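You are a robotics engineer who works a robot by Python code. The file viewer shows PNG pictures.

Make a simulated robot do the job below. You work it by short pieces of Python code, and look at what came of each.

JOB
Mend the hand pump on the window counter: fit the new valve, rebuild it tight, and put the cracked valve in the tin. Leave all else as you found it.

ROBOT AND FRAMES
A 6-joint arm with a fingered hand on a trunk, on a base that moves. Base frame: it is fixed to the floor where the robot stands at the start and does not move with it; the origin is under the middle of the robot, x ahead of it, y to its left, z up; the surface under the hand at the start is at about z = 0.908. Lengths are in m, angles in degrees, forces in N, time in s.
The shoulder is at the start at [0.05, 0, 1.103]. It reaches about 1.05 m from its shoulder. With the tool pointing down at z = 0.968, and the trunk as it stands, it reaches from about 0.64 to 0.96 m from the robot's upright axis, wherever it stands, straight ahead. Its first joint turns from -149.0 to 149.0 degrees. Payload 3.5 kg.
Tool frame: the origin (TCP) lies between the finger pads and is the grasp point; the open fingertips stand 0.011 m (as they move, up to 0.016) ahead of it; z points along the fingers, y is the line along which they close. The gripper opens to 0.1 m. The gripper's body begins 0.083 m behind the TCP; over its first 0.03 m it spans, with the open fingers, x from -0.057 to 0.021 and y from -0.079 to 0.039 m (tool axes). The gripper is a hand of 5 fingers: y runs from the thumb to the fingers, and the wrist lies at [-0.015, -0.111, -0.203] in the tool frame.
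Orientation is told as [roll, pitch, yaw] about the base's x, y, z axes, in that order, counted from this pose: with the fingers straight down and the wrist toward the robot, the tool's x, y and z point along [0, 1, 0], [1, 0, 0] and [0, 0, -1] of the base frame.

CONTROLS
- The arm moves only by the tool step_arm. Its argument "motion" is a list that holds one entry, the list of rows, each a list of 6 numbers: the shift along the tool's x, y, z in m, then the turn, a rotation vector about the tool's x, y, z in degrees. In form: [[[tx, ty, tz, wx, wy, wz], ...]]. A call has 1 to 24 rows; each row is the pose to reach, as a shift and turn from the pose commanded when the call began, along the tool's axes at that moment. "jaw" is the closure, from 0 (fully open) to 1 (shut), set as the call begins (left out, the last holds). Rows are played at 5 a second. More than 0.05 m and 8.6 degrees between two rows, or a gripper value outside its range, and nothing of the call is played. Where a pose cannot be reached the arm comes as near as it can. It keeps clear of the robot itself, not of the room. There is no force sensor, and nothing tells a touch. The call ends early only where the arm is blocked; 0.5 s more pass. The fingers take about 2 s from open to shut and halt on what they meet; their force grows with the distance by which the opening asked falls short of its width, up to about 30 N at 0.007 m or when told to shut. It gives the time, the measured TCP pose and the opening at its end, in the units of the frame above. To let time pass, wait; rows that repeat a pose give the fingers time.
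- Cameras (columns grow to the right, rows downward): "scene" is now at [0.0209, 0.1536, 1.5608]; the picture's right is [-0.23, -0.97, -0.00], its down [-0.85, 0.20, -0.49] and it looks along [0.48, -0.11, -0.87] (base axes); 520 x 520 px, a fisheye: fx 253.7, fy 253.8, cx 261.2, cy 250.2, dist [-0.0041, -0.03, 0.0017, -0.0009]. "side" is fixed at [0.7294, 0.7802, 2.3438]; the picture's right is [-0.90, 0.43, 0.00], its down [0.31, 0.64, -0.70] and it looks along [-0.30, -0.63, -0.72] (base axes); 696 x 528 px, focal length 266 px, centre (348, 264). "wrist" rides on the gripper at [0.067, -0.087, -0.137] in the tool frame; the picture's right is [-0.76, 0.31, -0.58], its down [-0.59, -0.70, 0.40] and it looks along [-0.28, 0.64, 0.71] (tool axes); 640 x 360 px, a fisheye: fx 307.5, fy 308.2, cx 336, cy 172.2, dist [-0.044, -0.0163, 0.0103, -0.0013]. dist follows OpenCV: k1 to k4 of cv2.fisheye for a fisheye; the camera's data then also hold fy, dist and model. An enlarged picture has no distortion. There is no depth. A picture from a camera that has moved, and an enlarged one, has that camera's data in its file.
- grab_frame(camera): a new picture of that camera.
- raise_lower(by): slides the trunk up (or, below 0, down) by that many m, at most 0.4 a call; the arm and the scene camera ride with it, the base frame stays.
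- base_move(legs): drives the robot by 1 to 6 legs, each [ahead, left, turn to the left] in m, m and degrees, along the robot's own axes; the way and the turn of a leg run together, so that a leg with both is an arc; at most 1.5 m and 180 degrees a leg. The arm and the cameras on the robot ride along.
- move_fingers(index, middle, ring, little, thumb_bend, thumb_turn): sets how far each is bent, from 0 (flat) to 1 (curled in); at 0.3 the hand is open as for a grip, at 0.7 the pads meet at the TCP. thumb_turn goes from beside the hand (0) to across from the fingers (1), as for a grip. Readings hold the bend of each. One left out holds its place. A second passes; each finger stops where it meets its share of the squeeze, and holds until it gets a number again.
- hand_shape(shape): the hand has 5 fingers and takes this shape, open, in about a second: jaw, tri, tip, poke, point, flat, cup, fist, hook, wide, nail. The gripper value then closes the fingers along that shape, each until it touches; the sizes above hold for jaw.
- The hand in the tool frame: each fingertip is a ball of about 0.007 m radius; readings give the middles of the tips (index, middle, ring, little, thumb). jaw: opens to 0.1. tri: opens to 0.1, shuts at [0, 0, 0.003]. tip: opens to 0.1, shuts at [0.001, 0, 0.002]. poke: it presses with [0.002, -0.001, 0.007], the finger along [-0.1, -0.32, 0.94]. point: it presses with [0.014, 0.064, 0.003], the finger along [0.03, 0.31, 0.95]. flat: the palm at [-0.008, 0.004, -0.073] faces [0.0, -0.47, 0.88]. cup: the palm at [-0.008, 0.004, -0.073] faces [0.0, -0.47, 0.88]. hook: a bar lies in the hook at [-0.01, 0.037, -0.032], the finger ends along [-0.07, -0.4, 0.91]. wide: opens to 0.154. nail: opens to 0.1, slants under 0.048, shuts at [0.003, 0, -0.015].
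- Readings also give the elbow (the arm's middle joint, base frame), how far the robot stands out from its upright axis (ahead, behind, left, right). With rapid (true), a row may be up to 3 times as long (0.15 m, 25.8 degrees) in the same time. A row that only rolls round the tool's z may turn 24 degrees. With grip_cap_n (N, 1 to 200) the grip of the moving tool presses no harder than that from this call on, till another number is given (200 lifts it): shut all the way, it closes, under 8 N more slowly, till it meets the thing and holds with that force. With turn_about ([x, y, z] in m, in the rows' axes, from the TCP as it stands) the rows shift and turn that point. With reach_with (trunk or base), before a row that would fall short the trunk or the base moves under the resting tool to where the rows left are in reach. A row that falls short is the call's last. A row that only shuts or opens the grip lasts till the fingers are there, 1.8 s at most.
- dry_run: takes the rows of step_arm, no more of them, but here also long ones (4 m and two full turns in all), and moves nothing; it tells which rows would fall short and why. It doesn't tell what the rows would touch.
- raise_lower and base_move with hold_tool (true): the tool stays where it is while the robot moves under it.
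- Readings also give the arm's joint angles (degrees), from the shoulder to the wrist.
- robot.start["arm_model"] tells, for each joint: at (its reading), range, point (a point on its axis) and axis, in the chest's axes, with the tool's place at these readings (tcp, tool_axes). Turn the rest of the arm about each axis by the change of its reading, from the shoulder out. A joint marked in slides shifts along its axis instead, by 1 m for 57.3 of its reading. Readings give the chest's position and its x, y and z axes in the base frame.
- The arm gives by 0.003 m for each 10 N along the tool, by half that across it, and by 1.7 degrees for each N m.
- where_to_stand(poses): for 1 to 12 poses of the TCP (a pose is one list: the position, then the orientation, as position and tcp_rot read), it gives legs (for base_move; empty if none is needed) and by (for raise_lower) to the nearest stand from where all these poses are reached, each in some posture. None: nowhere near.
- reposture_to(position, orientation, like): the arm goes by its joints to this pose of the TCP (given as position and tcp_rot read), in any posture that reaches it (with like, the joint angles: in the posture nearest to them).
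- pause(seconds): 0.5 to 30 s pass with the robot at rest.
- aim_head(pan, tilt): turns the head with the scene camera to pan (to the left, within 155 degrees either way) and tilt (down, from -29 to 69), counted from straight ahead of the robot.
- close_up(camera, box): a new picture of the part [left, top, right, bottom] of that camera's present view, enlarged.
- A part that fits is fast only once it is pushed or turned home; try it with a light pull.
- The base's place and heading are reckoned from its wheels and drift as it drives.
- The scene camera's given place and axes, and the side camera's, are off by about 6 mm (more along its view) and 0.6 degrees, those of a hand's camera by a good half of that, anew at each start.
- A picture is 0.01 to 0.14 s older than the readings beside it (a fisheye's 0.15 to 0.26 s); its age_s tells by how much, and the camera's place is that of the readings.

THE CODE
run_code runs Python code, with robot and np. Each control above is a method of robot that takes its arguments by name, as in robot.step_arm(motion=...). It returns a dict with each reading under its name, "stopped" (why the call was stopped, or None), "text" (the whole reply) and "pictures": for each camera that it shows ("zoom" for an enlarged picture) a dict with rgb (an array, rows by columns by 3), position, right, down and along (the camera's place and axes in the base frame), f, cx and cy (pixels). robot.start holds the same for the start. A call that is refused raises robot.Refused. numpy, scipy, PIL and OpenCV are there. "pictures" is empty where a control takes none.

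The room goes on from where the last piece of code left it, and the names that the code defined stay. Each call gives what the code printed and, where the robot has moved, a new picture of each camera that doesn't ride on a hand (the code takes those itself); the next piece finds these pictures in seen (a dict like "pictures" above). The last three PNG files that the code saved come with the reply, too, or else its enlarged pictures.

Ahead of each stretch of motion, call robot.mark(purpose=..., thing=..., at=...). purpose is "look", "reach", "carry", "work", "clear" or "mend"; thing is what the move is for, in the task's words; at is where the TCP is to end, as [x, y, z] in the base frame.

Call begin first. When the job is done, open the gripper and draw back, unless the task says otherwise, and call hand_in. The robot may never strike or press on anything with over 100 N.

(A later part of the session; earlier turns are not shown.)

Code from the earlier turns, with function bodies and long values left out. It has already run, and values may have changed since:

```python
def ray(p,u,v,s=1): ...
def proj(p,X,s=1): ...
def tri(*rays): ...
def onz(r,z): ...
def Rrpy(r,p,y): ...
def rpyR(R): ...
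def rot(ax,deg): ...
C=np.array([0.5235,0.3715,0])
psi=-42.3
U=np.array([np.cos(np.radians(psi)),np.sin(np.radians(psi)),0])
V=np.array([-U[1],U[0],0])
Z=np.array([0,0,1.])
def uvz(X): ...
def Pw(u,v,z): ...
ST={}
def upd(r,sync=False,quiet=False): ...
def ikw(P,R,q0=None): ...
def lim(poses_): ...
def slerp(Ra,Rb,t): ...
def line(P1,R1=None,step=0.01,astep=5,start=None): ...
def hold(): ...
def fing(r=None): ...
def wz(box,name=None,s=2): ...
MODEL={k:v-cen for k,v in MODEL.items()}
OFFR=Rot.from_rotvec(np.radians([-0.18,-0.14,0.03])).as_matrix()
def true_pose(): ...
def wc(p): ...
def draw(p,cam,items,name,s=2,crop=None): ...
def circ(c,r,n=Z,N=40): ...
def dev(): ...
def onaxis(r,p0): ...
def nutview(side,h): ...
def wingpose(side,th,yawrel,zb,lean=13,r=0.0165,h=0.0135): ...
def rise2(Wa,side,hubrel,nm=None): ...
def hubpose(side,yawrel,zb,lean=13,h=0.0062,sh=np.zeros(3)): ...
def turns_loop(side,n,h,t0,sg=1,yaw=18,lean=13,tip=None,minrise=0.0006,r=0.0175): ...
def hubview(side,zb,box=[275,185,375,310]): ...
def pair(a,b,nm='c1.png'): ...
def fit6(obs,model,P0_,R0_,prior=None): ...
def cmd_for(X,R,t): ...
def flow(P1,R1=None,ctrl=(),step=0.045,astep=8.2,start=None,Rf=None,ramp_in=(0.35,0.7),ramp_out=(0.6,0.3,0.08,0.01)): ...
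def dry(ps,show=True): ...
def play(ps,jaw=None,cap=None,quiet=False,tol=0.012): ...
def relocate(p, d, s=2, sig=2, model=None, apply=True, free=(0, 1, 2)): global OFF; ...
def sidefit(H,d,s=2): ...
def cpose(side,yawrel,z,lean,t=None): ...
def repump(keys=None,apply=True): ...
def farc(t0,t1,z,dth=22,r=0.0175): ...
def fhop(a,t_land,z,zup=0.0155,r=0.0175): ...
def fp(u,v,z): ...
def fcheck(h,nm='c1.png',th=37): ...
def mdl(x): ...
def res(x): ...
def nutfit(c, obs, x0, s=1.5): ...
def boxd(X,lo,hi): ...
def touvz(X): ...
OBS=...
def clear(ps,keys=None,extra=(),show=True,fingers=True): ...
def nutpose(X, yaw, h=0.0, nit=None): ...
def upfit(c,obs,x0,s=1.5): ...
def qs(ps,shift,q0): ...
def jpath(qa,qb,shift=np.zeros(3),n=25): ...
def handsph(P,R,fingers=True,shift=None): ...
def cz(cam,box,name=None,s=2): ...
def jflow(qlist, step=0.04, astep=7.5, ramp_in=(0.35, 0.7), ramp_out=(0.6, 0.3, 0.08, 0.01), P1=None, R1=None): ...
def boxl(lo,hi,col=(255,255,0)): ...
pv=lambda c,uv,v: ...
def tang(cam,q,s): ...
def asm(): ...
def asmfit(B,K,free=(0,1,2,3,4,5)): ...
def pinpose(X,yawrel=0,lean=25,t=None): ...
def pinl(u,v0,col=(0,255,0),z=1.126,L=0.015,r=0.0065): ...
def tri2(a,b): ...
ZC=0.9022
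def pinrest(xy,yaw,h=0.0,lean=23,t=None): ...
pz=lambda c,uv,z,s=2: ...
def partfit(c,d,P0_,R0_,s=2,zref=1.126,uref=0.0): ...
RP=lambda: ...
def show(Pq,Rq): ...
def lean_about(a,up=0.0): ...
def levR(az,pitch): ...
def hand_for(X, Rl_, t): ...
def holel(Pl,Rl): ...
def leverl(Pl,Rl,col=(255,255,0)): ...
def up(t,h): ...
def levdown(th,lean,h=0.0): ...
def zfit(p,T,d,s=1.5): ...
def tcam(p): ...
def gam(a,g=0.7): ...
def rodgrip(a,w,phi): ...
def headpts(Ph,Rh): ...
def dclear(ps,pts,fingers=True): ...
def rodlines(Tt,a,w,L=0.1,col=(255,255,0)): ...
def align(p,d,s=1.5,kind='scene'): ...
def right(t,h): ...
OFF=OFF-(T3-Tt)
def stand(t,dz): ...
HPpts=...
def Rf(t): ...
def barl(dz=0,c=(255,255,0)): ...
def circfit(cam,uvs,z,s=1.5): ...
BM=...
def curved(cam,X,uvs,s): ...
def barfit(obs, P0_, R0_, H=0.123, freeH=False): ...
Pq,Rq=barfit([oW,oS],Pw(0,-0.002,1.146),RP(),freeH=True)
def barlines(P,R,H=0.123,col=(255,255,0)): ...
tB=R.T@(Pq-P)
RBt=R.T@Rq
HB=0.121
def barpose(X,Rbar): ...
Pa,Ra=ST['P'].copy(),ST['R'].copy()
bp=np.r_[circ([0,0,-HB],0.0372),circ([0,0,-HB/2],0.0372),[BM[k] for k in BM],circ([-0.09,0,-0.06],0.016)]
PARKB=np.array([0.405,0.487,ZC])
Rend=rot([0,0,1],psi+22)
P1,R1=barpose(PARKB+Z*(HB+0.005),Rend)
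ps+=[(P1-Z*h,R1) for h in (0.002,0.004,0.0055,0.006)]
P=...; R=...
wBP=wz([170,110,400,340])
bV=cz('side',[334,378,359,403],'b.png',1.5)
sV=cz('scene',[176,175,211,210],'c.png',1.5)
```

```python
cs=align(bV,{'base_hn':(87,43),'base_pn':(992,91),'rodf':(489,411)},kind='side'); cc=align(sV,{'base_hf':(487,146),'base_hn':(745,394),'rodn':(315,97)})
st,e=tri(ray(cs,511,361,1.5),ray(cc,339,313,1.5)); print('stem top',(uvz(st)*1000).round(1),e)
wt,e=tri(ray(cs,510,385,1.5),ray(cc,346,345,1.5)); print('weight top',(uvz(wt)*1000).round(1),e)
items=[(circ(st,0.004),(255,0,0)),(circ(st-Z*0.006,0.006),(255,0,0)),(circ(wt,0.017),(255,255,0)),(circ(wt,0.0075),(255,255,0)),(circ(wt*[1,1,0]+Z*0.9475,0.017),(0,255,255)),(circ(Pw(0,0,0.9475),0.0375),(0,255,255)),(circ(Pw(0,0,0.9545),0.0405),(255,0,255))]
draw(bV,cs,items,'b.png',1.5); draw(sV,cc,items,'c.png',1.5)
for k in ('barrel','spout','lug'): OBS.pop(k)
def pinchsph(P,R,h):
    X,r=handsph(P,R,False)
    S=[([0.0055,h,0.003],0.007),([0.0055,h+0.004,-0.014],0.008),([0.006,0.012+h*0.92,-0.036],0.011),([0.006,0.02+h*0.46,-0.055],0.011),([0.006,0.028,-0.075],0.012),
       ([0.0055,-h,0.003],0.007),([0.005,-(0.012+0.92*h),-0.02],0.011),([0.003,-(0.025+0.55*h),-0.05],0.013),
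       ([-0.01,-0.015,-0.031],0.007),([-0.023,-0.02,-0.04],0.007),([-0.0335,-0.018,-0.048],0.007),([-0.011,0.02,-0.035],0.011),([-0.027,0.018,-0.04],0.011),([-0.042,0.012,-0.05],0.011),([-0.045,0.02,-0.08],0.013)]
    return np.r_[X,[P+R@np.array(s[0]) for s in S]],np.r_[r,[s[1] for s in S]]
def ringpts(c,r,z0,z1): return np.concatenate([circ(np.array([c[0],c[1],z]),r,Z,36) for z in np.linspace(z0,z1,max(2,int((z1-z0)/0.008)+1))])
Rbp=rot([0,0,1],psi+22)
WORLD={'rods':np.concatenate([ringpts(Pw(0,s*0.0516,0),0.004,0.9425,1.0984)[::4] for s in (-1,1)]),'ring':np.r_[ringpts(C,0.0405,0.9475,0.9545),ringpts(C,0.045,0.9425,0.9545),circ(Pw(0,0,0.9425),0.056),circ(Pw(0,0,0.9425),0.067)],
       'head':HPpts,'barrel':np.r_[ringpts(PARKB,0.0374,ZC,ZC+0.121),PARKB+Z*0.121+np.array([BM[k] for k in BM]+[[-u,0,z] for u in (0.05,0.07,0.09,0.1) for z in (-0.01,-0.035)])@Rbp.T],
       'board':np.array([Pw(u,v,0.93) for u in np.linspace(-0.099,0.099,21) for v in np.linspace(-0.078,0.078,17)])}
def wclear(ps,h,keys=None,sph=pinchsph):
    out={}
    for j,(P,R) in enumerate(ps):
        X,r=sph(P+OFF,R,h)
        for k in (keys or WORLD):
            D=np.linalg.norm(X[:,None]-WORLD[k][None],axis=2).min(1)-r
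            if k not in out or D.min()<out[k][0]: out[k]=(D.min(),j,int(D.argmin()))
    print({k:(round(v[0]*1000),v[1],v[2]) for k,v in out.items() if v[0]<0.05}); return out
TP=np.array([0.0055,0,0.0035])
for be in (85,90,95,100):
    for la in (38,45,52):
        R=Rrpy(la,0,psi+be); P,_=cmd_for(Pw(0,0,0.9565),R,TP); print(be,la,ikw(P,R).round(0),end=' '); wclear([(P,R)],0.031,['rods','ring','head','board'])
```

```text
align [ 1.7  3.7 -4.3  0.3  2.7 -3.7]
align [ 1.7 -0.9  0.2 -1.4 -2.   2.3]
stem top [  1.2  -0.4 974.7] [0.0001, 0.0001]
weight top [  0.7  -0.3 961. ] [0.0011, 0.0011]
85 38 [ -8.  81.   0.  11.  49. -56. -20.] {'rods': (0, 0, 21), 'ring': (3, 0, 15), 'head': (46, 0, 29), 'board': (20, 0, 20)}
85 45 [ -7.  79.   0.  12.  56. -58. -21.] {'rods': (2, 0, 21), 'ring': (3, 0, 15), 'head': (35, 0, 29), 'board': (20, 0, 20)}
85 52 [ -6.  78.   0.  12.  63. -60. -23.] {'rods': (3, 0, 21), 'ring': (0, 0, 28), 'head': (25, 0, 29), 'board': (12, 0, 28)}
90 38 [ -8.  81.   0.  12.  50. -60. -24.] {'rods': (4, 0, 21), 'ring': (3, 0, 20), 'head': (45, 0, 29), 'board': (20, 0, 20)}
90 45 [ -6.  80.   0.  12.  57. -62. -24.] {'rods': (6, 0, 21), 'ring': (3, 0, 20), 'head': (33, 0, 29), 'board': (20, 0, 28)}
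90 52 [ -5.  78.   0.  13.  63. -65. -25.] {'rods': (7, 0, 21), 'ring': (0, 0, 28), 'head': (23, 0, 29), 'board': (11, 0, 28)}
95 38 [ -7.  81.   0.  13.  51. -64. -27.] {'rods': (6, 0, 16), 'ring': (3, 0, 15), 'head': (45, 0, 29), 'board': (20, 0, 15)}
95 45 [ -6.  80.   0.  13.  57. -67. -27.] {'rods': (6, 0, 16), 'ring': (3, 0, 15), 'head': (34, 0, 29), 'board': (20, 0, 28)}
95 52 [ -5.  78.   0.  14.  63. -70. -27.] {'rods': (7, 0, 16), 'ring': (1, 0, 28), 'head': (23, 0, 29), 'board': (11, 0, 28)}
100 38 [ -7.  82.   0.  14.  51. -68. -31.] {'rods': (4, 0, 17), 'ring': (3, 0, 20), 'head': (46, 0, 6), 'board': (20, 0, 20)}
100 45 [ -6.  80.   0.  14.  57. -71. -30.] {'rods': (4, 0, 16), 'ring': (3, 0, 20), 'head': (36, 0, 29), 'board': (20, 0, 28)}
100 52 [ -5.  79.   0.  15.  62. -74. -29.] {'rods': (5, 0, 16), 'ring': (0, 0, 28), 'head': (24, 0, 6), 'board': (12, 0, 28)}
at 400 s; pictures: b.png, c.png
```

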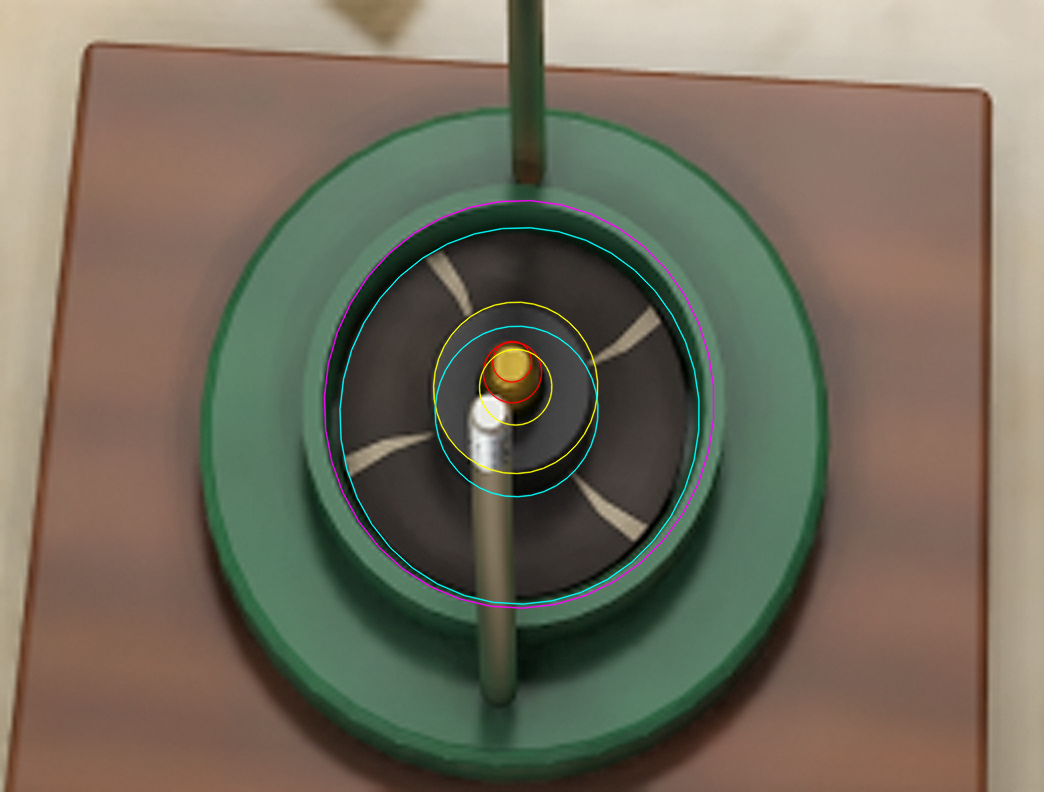

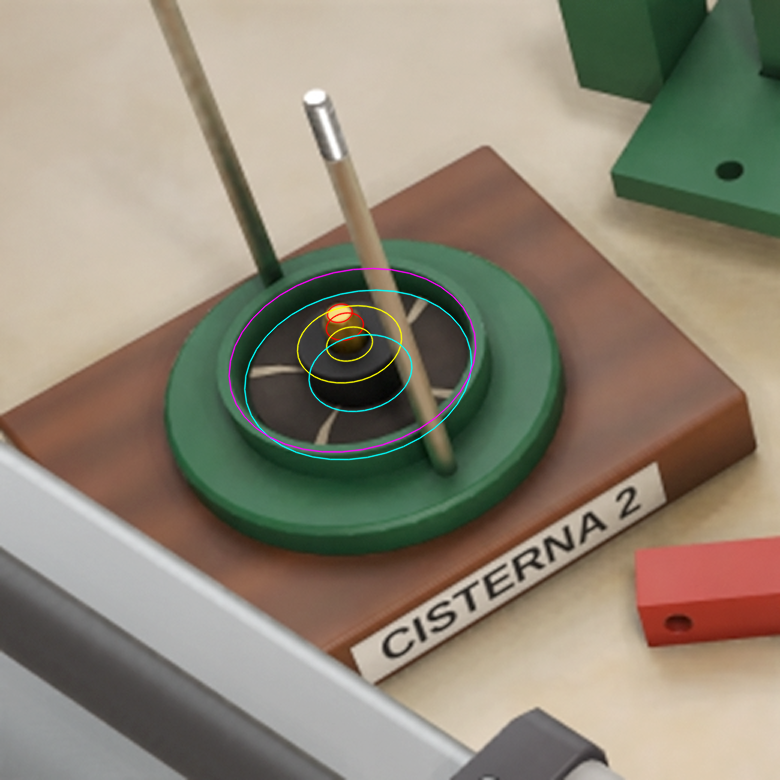

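```python
RV=Rrpy(42,0,psi+94); PW,_=cmd_for(Pw(0.001,0,0.9555),RV,TP); Ppre=PW+U*0.05+Z*0.04
P0,R0_=ST['P'].copy(),ST['R'].copy()
ps=flow(Ppre,RV,ctrl=[P0+Z*0.16,Pw(-0.06,-0.03,1.24),Pw(0.10,-0.03,1.2),Ppre+U*0.03+Z*0.06],Rf=lambda t:slerp(R0_,RV,np.clip((t-0.06)/0.8,0,1)))
print(len(ps),lim(ps)); o=wclear(ps[1:],0.055)
if not lim(ps)[0] and min(v[0] for k,v in o.items() if k!='barrel')>0.012:
    robot.mark(purpose='reach',thing='valve weight',at=PW.round(3).tolist())
    play(ps); upd(robot.move_fingers(index=0.52,middle=0.92,ring=0.95,little=0.96,thumb_bend=0.53,thumb_turn=0.955)); fing()
    wA=wz([130,130,390,360],'a.png',1.5); wA['T']=true_pose()
    def valvel(c=Pw(0.001,0,0),z0=0.947): return [(circ(c+Z*(z0+0.0277),0.004),(255,0,0)),(circ(c+Z*(z0+0.014),0.0163),(255,255,0)),(circ(c+Z*z0,0.037),(0,255,255)),(circ(Pw(0,0,0.9545),0.0405),(255,0,255)),(circ(Pw(0,0,0.9425),0.067),(255,0,255))]
    draw(wA,wc(wA),valvel(),'c.png',1.5)
```

```text
16 ([], array([-40. ,  83.8,   0. ,  11.1, -31.6, -82.8, -26.3]), array([ -1.9, 104.8,   0. ,  17.9,  53.5, -69.8,  54.6]))
{'rods': (37, 14, 15), 'ring': (43, 14, 15), 'head': (18, 11, 6), 'barrel': (22, 0, 15)}
t 403.9 stop None pos [0.5838 0.3099 0.991 ] rpy [42.0, 0.0, 65.7] gap 0.0967 err mm [ 1.1  0.4 -1.1] deg [0.   0.   0.25] q [ -3.   83.8   0.   13.9  53.4 -70.  -26.4] chest z 1.209
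t 405.2 stop None pos [0.5837 0.3099 0.9912] rpy [42.0, 0.1, 65.7] gap 0.0447 err mm [ 1.   0.4 -0.9] deg [-0.09  0.04  0.25] q [ -3.   83.8   0.   13.9  53.4 -70.  -26.4] chest z 1.209
gap 0.0447 bend [0.52, 0.77, 0.94, 0.97, 0.53, 0.97] tips [[6.0, 30.6, 3.1], [-9.4, -0.1, -7.7], [-24.8, -21.8, -40.4], [-32.3, -19.7, -48.3], [6.0, -29.5, 2.6]]
at 405 s; pictures: scene, side, a.png, c.png
```

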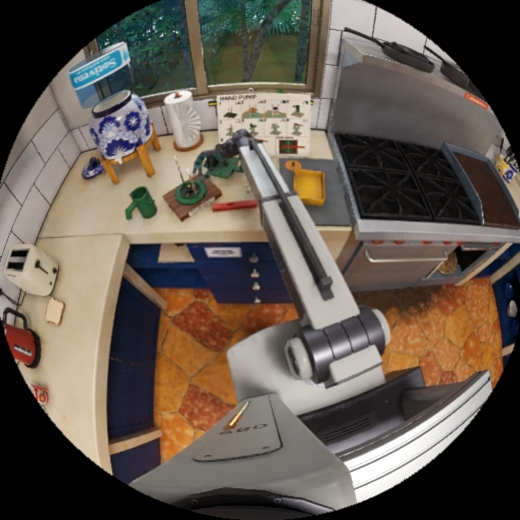

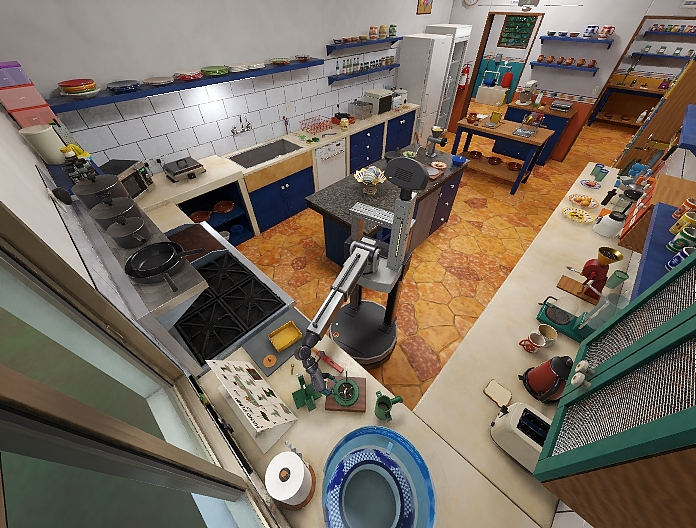

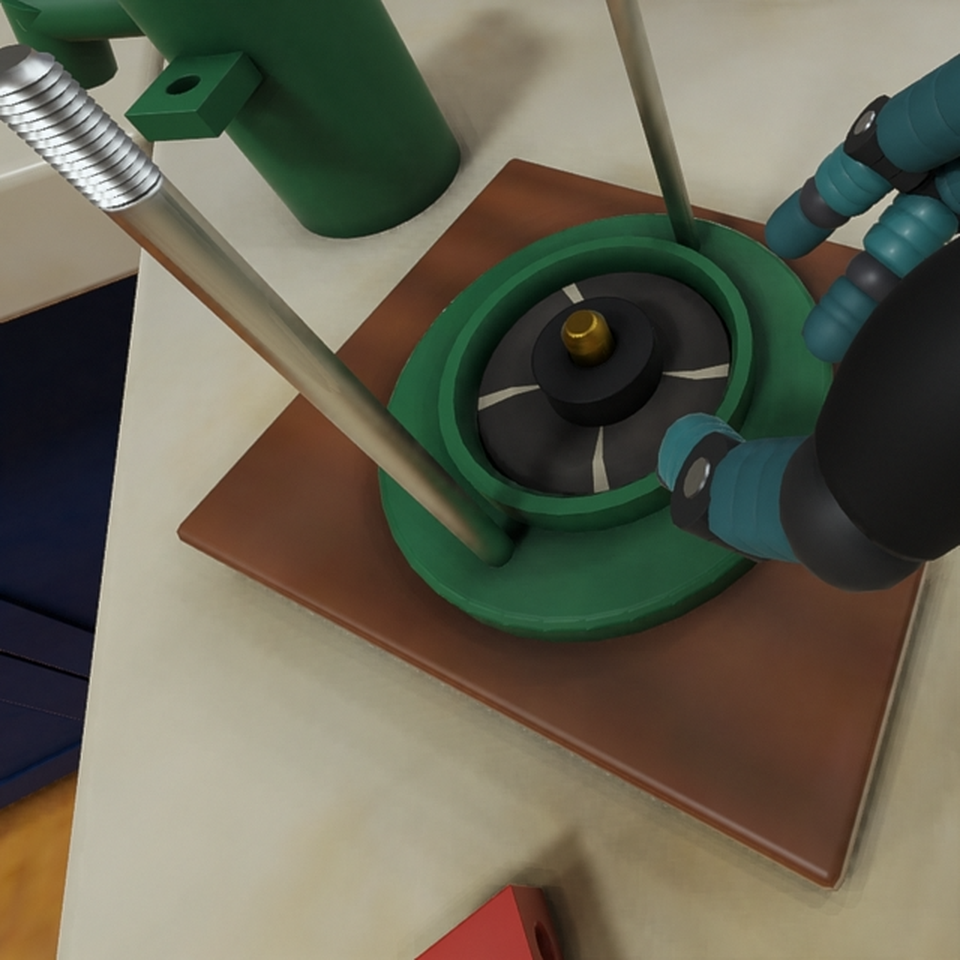

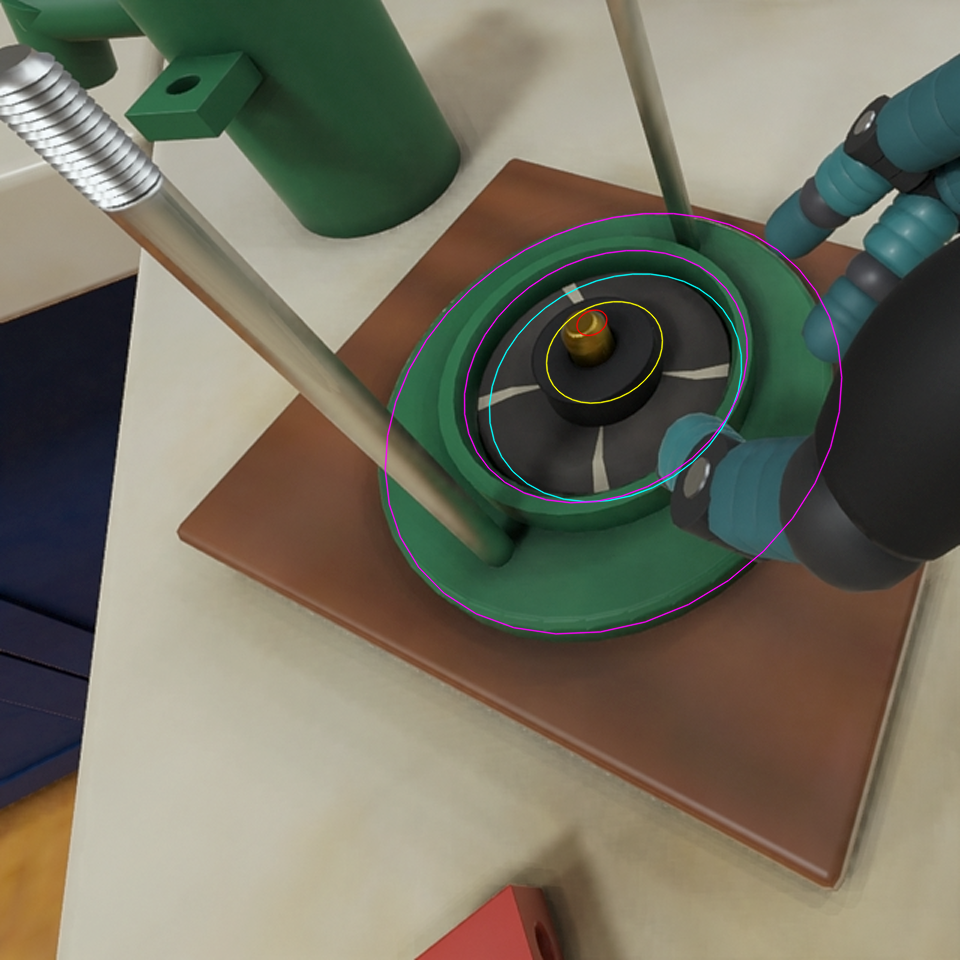

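```python
import inspect
wA=wz([130,130,390,360],'wA.png',s=1.5)
print(wA['rgb'].shape, wA.keys())
r=ST['r']
print({k:v for k,v in r.items() if k not in('pictures','text')})
print(r['text'])
import dis
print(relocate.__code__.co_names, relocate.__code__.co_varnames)
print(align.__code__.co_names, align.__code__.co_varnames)
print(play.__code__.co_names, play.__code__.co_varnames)
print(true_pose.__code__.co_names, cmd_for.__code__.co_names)
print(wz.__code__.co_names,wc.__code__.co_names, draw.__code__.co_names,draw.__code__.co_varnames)
```

```text
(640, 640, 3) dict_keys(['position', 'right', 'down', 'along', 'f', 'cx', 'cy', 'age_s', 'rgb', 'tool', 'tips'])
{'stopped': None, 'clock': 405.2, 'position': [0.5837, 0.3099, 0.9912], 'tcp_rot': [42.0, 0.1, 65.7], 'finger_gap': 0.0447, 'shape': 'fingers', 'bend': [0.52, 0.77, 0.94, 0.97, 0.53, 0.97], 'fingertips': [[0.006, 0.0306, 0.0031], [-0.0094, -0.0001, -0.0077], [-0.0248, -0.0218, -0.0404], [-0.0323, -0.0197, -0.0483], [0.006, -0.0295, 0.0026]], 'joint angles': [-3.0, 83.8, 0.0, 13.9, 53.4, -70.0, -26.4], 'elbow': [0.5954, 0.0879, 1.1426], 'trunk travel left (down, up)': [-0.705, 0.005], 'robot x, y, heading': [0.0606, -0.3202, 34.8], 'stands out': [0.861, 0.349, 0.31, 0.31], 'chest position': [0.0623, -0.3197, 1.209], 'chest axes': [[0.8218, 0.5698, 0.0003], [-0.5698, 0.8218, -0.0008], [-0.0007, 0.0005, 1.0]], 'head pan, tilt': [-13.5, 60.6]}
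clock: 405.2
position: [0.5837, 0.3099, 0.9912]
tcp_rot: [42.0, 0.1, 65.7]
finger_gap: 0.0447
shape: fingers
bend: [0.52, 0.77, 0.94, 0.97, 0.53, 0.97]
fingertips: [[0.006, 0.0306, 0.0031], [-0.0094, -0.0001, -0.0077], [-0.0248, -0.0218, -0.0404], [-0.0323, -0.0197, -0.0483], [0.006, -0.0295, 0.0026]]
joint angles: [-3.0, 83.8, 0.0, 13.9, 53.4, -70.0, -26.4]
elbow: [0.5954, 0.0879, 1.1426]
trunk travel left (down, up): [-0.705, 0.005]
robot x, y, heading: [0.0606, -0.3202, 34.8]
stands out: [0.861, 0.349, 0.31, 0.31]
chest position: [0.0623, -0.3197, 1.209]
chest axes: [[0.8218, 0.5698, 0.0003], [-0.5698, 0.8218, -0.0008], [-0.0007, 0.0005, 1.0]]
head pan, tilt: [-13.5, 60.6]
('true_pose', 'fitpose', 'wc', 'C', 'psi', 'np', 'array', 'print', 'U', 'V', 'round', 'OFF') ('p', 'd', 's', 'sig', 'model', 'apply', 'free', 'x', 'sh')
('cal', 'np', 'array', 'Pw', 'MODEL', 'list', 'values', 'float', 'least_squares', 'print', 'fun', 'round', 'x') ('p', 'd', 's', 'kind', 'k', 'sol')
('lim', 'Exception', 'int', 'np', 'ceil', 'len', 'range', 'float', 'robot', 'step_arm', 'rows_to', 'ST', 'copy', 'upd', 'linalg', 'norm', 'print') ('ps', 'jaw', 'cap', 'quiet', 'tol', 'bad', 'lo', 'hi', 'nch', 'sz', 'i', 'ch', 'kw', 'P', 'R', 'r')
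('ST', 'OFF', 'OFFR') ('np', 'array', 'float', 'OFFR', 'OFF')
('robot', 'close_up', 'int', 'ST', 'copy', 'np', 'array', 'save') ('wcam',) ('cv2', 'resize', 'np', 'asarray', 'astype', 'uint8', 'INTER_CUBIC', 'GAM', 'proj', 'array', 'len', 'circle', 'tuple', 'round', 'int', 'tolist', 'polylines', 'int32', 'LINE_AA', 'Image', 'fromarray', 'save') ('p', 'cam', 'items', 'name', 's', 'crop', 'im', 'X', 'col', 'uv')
at 405 s; pictures: wA.png
```

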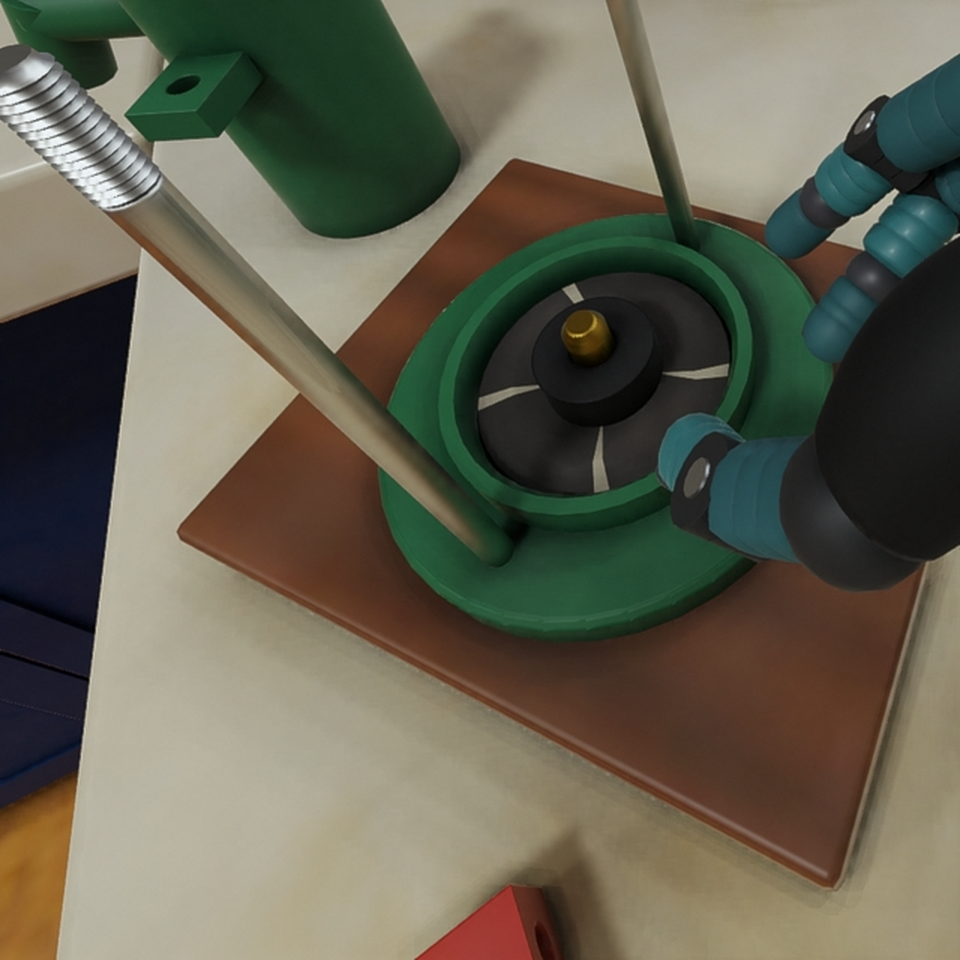

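```python
g=robot.grab_frame(camera='wrist')
print(g.get('bend'),g.get('fingertips'))
print(g['text'][:600])
wA['T']=true_pose()
C0,psi0,OFF0=C.copy(),psi,OFF.copy()
relocate(wA,{'base_pf':(513,158),'base_pn':(178,534),'base_hn':(835,884),'rodn_foot':(497,548),'rodf_foot':(687,240)},s=1.5,apply=False)
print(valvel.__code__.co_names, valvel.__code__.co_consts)
it=valvel()
print(len(it), type(it[0]))
```

```text
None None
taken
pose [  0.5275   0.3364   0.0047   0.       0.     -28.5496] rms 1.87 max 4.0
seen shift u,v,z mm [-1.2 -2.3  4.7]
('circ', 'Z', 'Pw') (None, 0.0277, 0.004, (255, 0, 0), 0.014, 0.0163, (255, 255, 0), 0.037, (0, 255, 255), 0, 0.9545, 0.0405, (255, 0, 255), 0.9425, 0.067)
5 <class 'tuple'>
at 405 s; pictures: none, as the robot has not moved
```

```python
def boardl():
    return [(np.array([Pw(*MODEL[k]) for k in ['base_pf','base_hf','base_hn','base_pn','base_pf']]),(0,255,0))]
def rodsl():
    out=[]
    for s_ in (-1,1):
        out.append((np.array([Pw(0,s_*0.0516,0.9425),Pw(0,s_*0.0516,1.0984)]),(255,128,0)))
        out.append((circ(Pw(0,s_*0.0516,0.9425),0.004),(255,128,0)))
        out.append((circ(Pw(0,s_*0.0516,1.0984),0.004),(255,128,0)))
    return out
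wB=wz([200,170,350,320],'wB.png',s=1.5); wB['T']=true_pose()
draw(wA,wc(wA),valvel(C)+boardl()+rodsl(),'o1.png',s=1.5)
draw(wB,wc(wB),valvel(C)+boardl()+rodsl(),'o2.png',s=1.5)
print(wA['tips'] if 'tips' in wA else None)
```

```text
[[ 0.006   0.0306  0.0031]
 [-0.0094 -0.0001 -0.0077]
 [-0.0248 -0.0218 -0.0404]
 [-0.0323 -0.0197 -0.0483]
 [ 0.006  -0.0295  0.0026]]
at 405 s; pictures: wB.png, o1.png, o2.png
```

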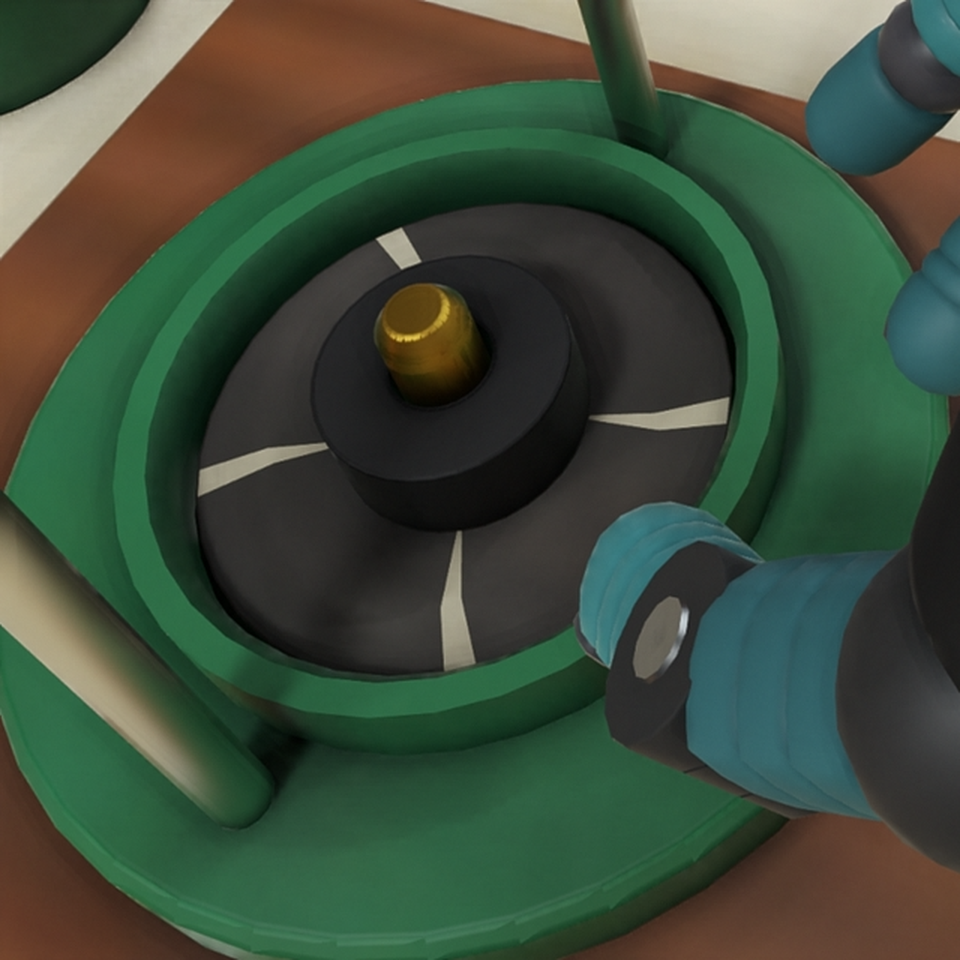

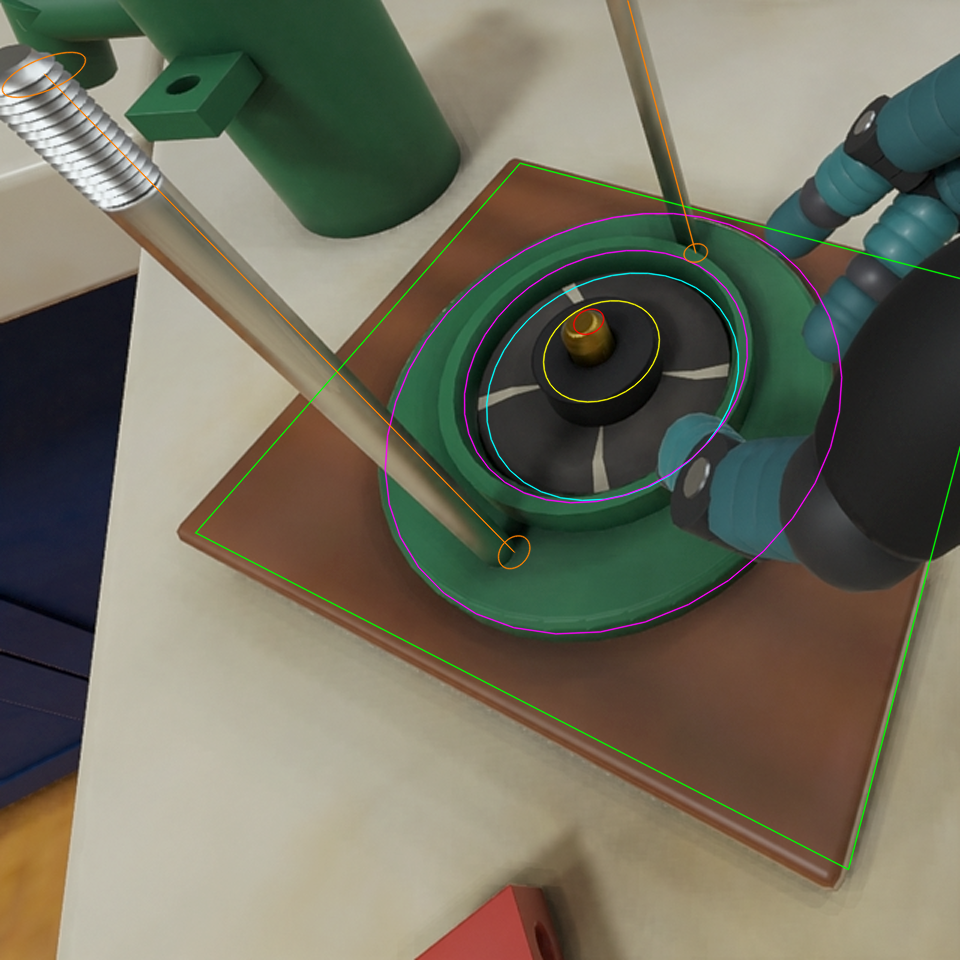

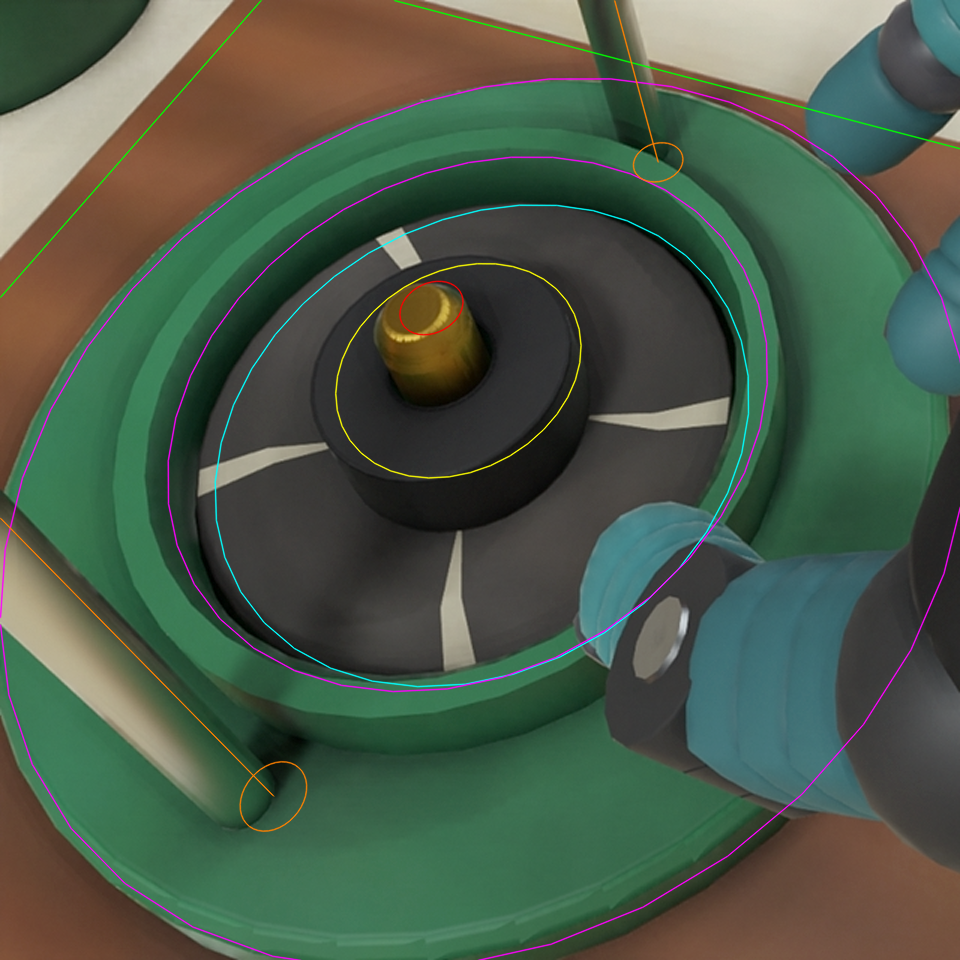

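```python
P,R=true_pose()
cam=wc(wA)
for t in wA['tips']:
    print(t, proj(cam,P+R@np.array(t),1.5))
relocate(wA,{'base_pf':(514,160),'base_pn':(180,533),'base_hn':(836,880),'rodn_foot':(495,549),'rodf_foot':(686,243),'rodn':(14,68)},s=1.5,apply=False)
relocate(wA,{'base_pf':(514,160),'base_pn':(180,533),'base_hn':(836,880),'rodn_foot':(495,549),'rodf_foot':(686,243),'rodn':(14,68)},s=1.5,apply=False,free=(0,1,2,5))
print(OFFR)
```

```text
[0.006  0.0306 0.0031] [[792.0228 231.1694]]
[-0.0094 -0.0001 -0.0077] [[829.2595 354.9353]]
[-0.0248 -0.0218 -0.0404] [[968.1375 457.1539]]
[-0.0323 -0.0197 -0.0483] [[1031.3672  460.2113]]
[ 0.006  -0.0295  0.0026] [[702.2129 449.4063]]
pose [  0.5271   0.3378   0.0013   0.       0.     -28.5496] rms 2.18 max 4.6
seen shift u,v,z mm [-2.2 -1.2  1.3]
pose [  0.5273   0.3377   0.0014   0.       0.     -28.6489] rms 2.12 max 4.1
seen shift u,v,z mm [-2.  -1.3  1.4]
[[ 1.     -0.0005 -0.0024]
 [ 0.0005  1.      0.0031]
 [ 0.0024 -0.0031  1.    ]]
at 405 s; pictures: none, as the robot has not moved
```

```python
relocate(wA,{'base_pf':(514,160),'base_pn':(180,533),'base_hn':(836,880),'rodn_foot':(495,549),'rodf_foot':(686,243),'rodn':(14,68)},s=1.5,apply=True)
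print(OFF,C,psi)
PW,RWc=cmd_for(Pw(0.0,0,0.9555),RV,TP)
print(PW,rpyR(RWc),ST['P'],rpyR(ST['R']))
ps=flow(PW+U*0.022+Z*0.02,RWc,step=0.012)
print(len(ps))
print(clear(ps+line(PW,RWc,start=ps[-1])))
```

```text
pose [  0.5271   0.3378   0.0013   0.       0.     -28.5496] rms 2.18 max 4.6
seen shift u,v,z mm [-2.2 -1.2  1.3]
OFF [0.0001 0.0013 0.001 ]
[0.0001 0.0013 0.001 ] [0.5296 0.3378 0.    ] -28.5495866456938
[0.5354 0.3339 0.9535] [42.      0.     65.4504] [0.5827 0.3095 0.9921] [42.      0.     65.4504]
7
{'rodn': (11, 9, 13), 'rodf': (15, 9, 9), 'board': (14, 9, 14), 'counter': (39, 9, 14)}
{'rodn': (np.float64(0.011322042027276363), 9, 13), 'rodf': (np.float64(0.014955418194190684), 9, 9), 'board': (np.float64(0.014228824530344807), 9, 14), 'counter': (np.float64(0.03922882453034483), 9, 14), 'disp': (np.float64(0.21129887504022474), 9, 8), 'card': (np.float64(0.15178303361924828), 0, 6)}
at 405 s; pictures: none, as the robot has not moved
```

```python
robot.mark(purpose='reach',thing='valve weight',at=[float(x) for x in PW])
r=play(ps)
print(r['bend'],r['fingertips'])
wB=wz([230,160,390,320],'wB.png',s=1.5); wB['T']=true_pose()
draw(wB,wc(wB),valvel(C)+boardl()+rodsl(),'o2.png',s=1.5)
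```

```text
t 407.0 stop None pos [0.554  0.3232 0.9725] rpy [42.0, 0.1, 65.7] gap 0.0448 err mm [-0.7 -0.2 -1. ] deg [-0.09  0.04  0.25] q [ -5.3  82.3   0.   13.2  53.7 -67.2 -26.3] chest z 1.209
[0.52, 0.92, 0.94, 0.97, 0.53, 0.97] [[0.006, 0.0306, 0.0031], [-0.0088, -0.0192, -0.0304], [-0.0248, -0.0218, -0.0404], [-0.0323, -0.0197, -0.0483], [0.006, -0.0295, 0.0026]]
at 407 s; pictures: scene, side, wB.png, o2.png
```

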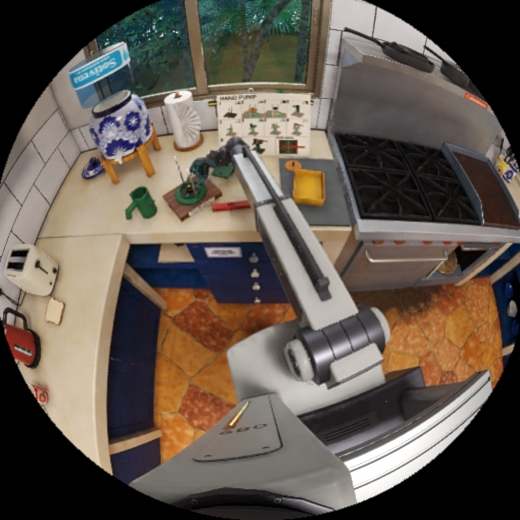

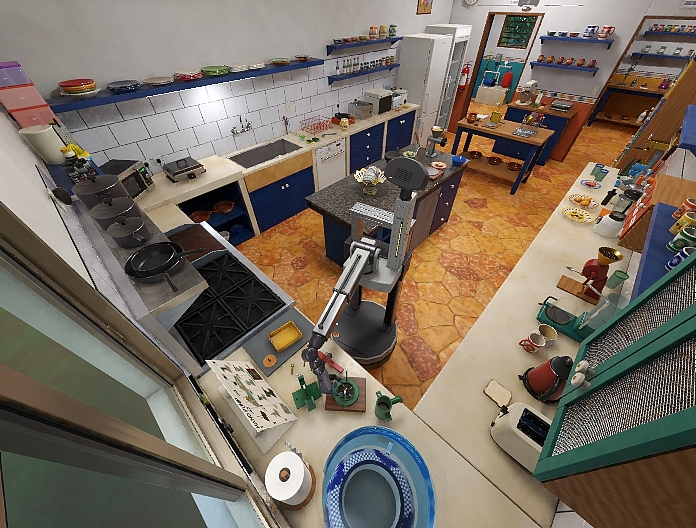

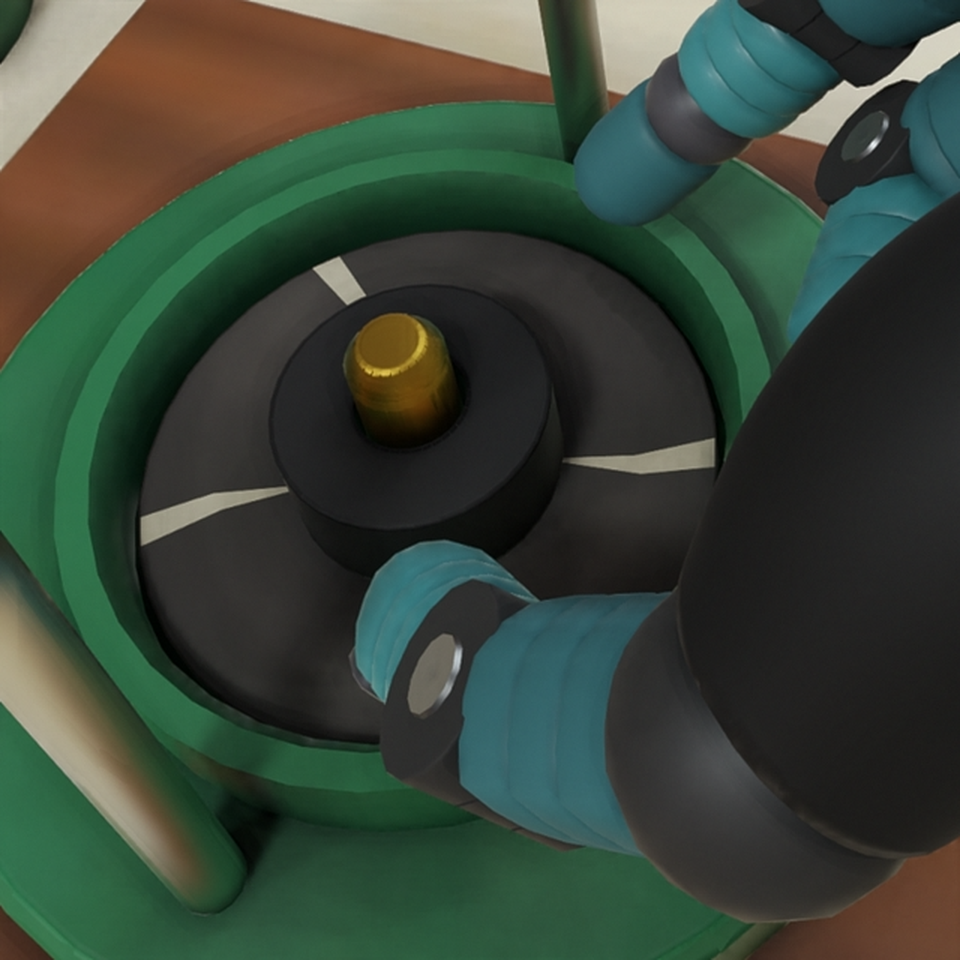

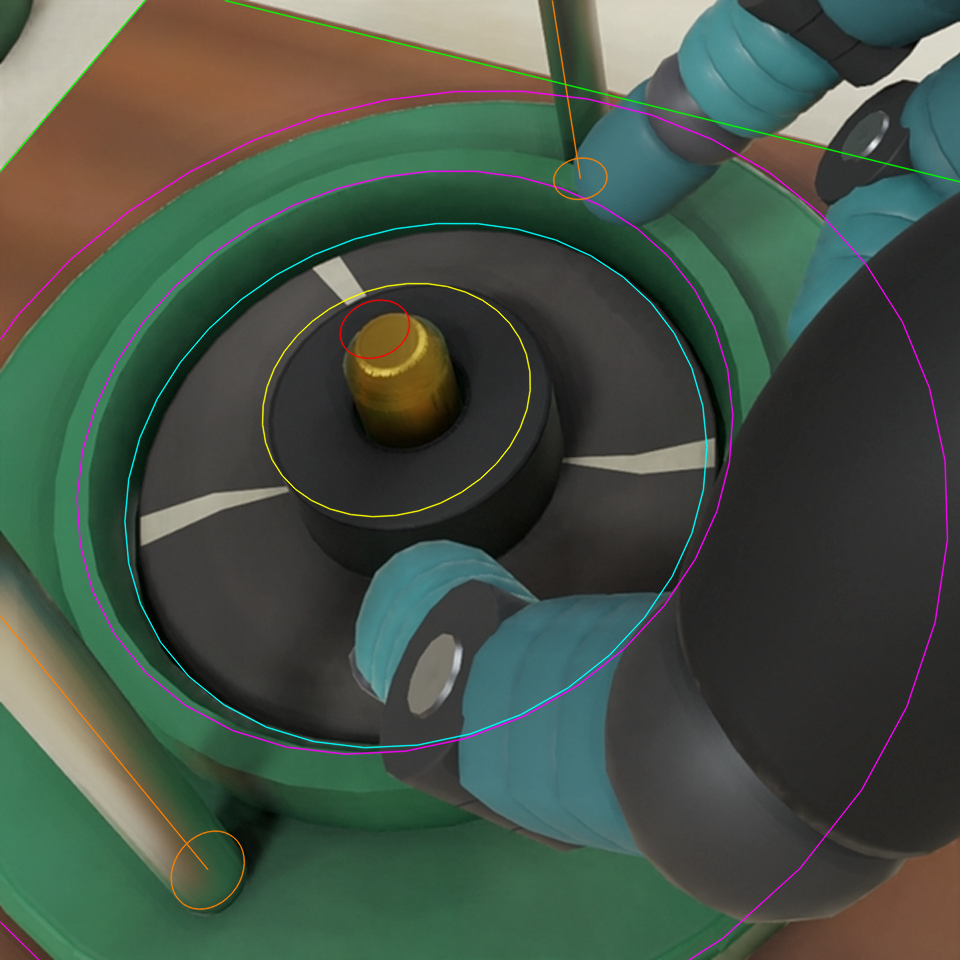

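```python
cam=wc(wB)
for z in (0.960,0.961,0.963):
    pts=[(270,420),(283,360),(330,308),(420,286),(500,304),(545,360),(552,410),(520,480),(460,518),(390,528),(320,510),(282,470)]
    X=np.array([onz(ray(cam,u,v,1.5),z) for u,v in pts])
    A=np.c_[2*X[:,0],2*X[:,1],np.ones(len(X))]; b=(X[:,:2]**2).sum(1)
    s_=np.linalg.lstsq(A,b,rcond=None)[0]; rr=np.sqrt(s_[2]+s_[0]**2+s_[1]**2)
    print(z,touvz(np.array([s_[0],s_[1],z])),rr)
for z in (0.972,0.9747,0.977): print(touvz(onz(ray(cam,388,343,1.5),z)))
# bottom edge of weight
for z in (0.946,0.947,0.949):
  for uv in [(300,500),(330,558),(365,577),(500,556),(545,505),(563,455)]:
    X=touvz(onz(ray(cam,*uv,1.5),z)); print(z,uv,np.round(X,4),np.hypot(X[0]-0.002,X[1]).round(4))
```

```text
0.96 [[0.0016 0.0003 0.96  ]] 0.01734833300823114
0.961 [[ 0.002  -0.0002  0.961 ]] 0.017244092854063146
0.963 [[ 0.003  -0.0012  0.963 ]] 0.01703561254572253
[[0.0011 0.0002 0.972 ]]
[[ 0.0025 -0.0013  0.9747]]
[[ 0.0036 -0.0025  0.977 ]]
Traceback (most recent call last):
  File "code234", line 12, in <module>
    X=touvz(onz(ray(cam,*uv,1.5),z)); print(z,uv,np.round(X,4),np.hypot(X[0]-0.002,X[1]).round(4))
                                                                                   ~^^^
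IndexError: index 1 is out of bounds for axis 0 with size 1
at 407 s; pictures: none, as the robot has not moved
```

```python
p=cz('scene',[212,80,320,165],'card.png',s=2)
p2=cz('side',[200,350,310,460],'card2.png',s=2)
```

```text
at 407 s; pictures: card.png, card2.png
```

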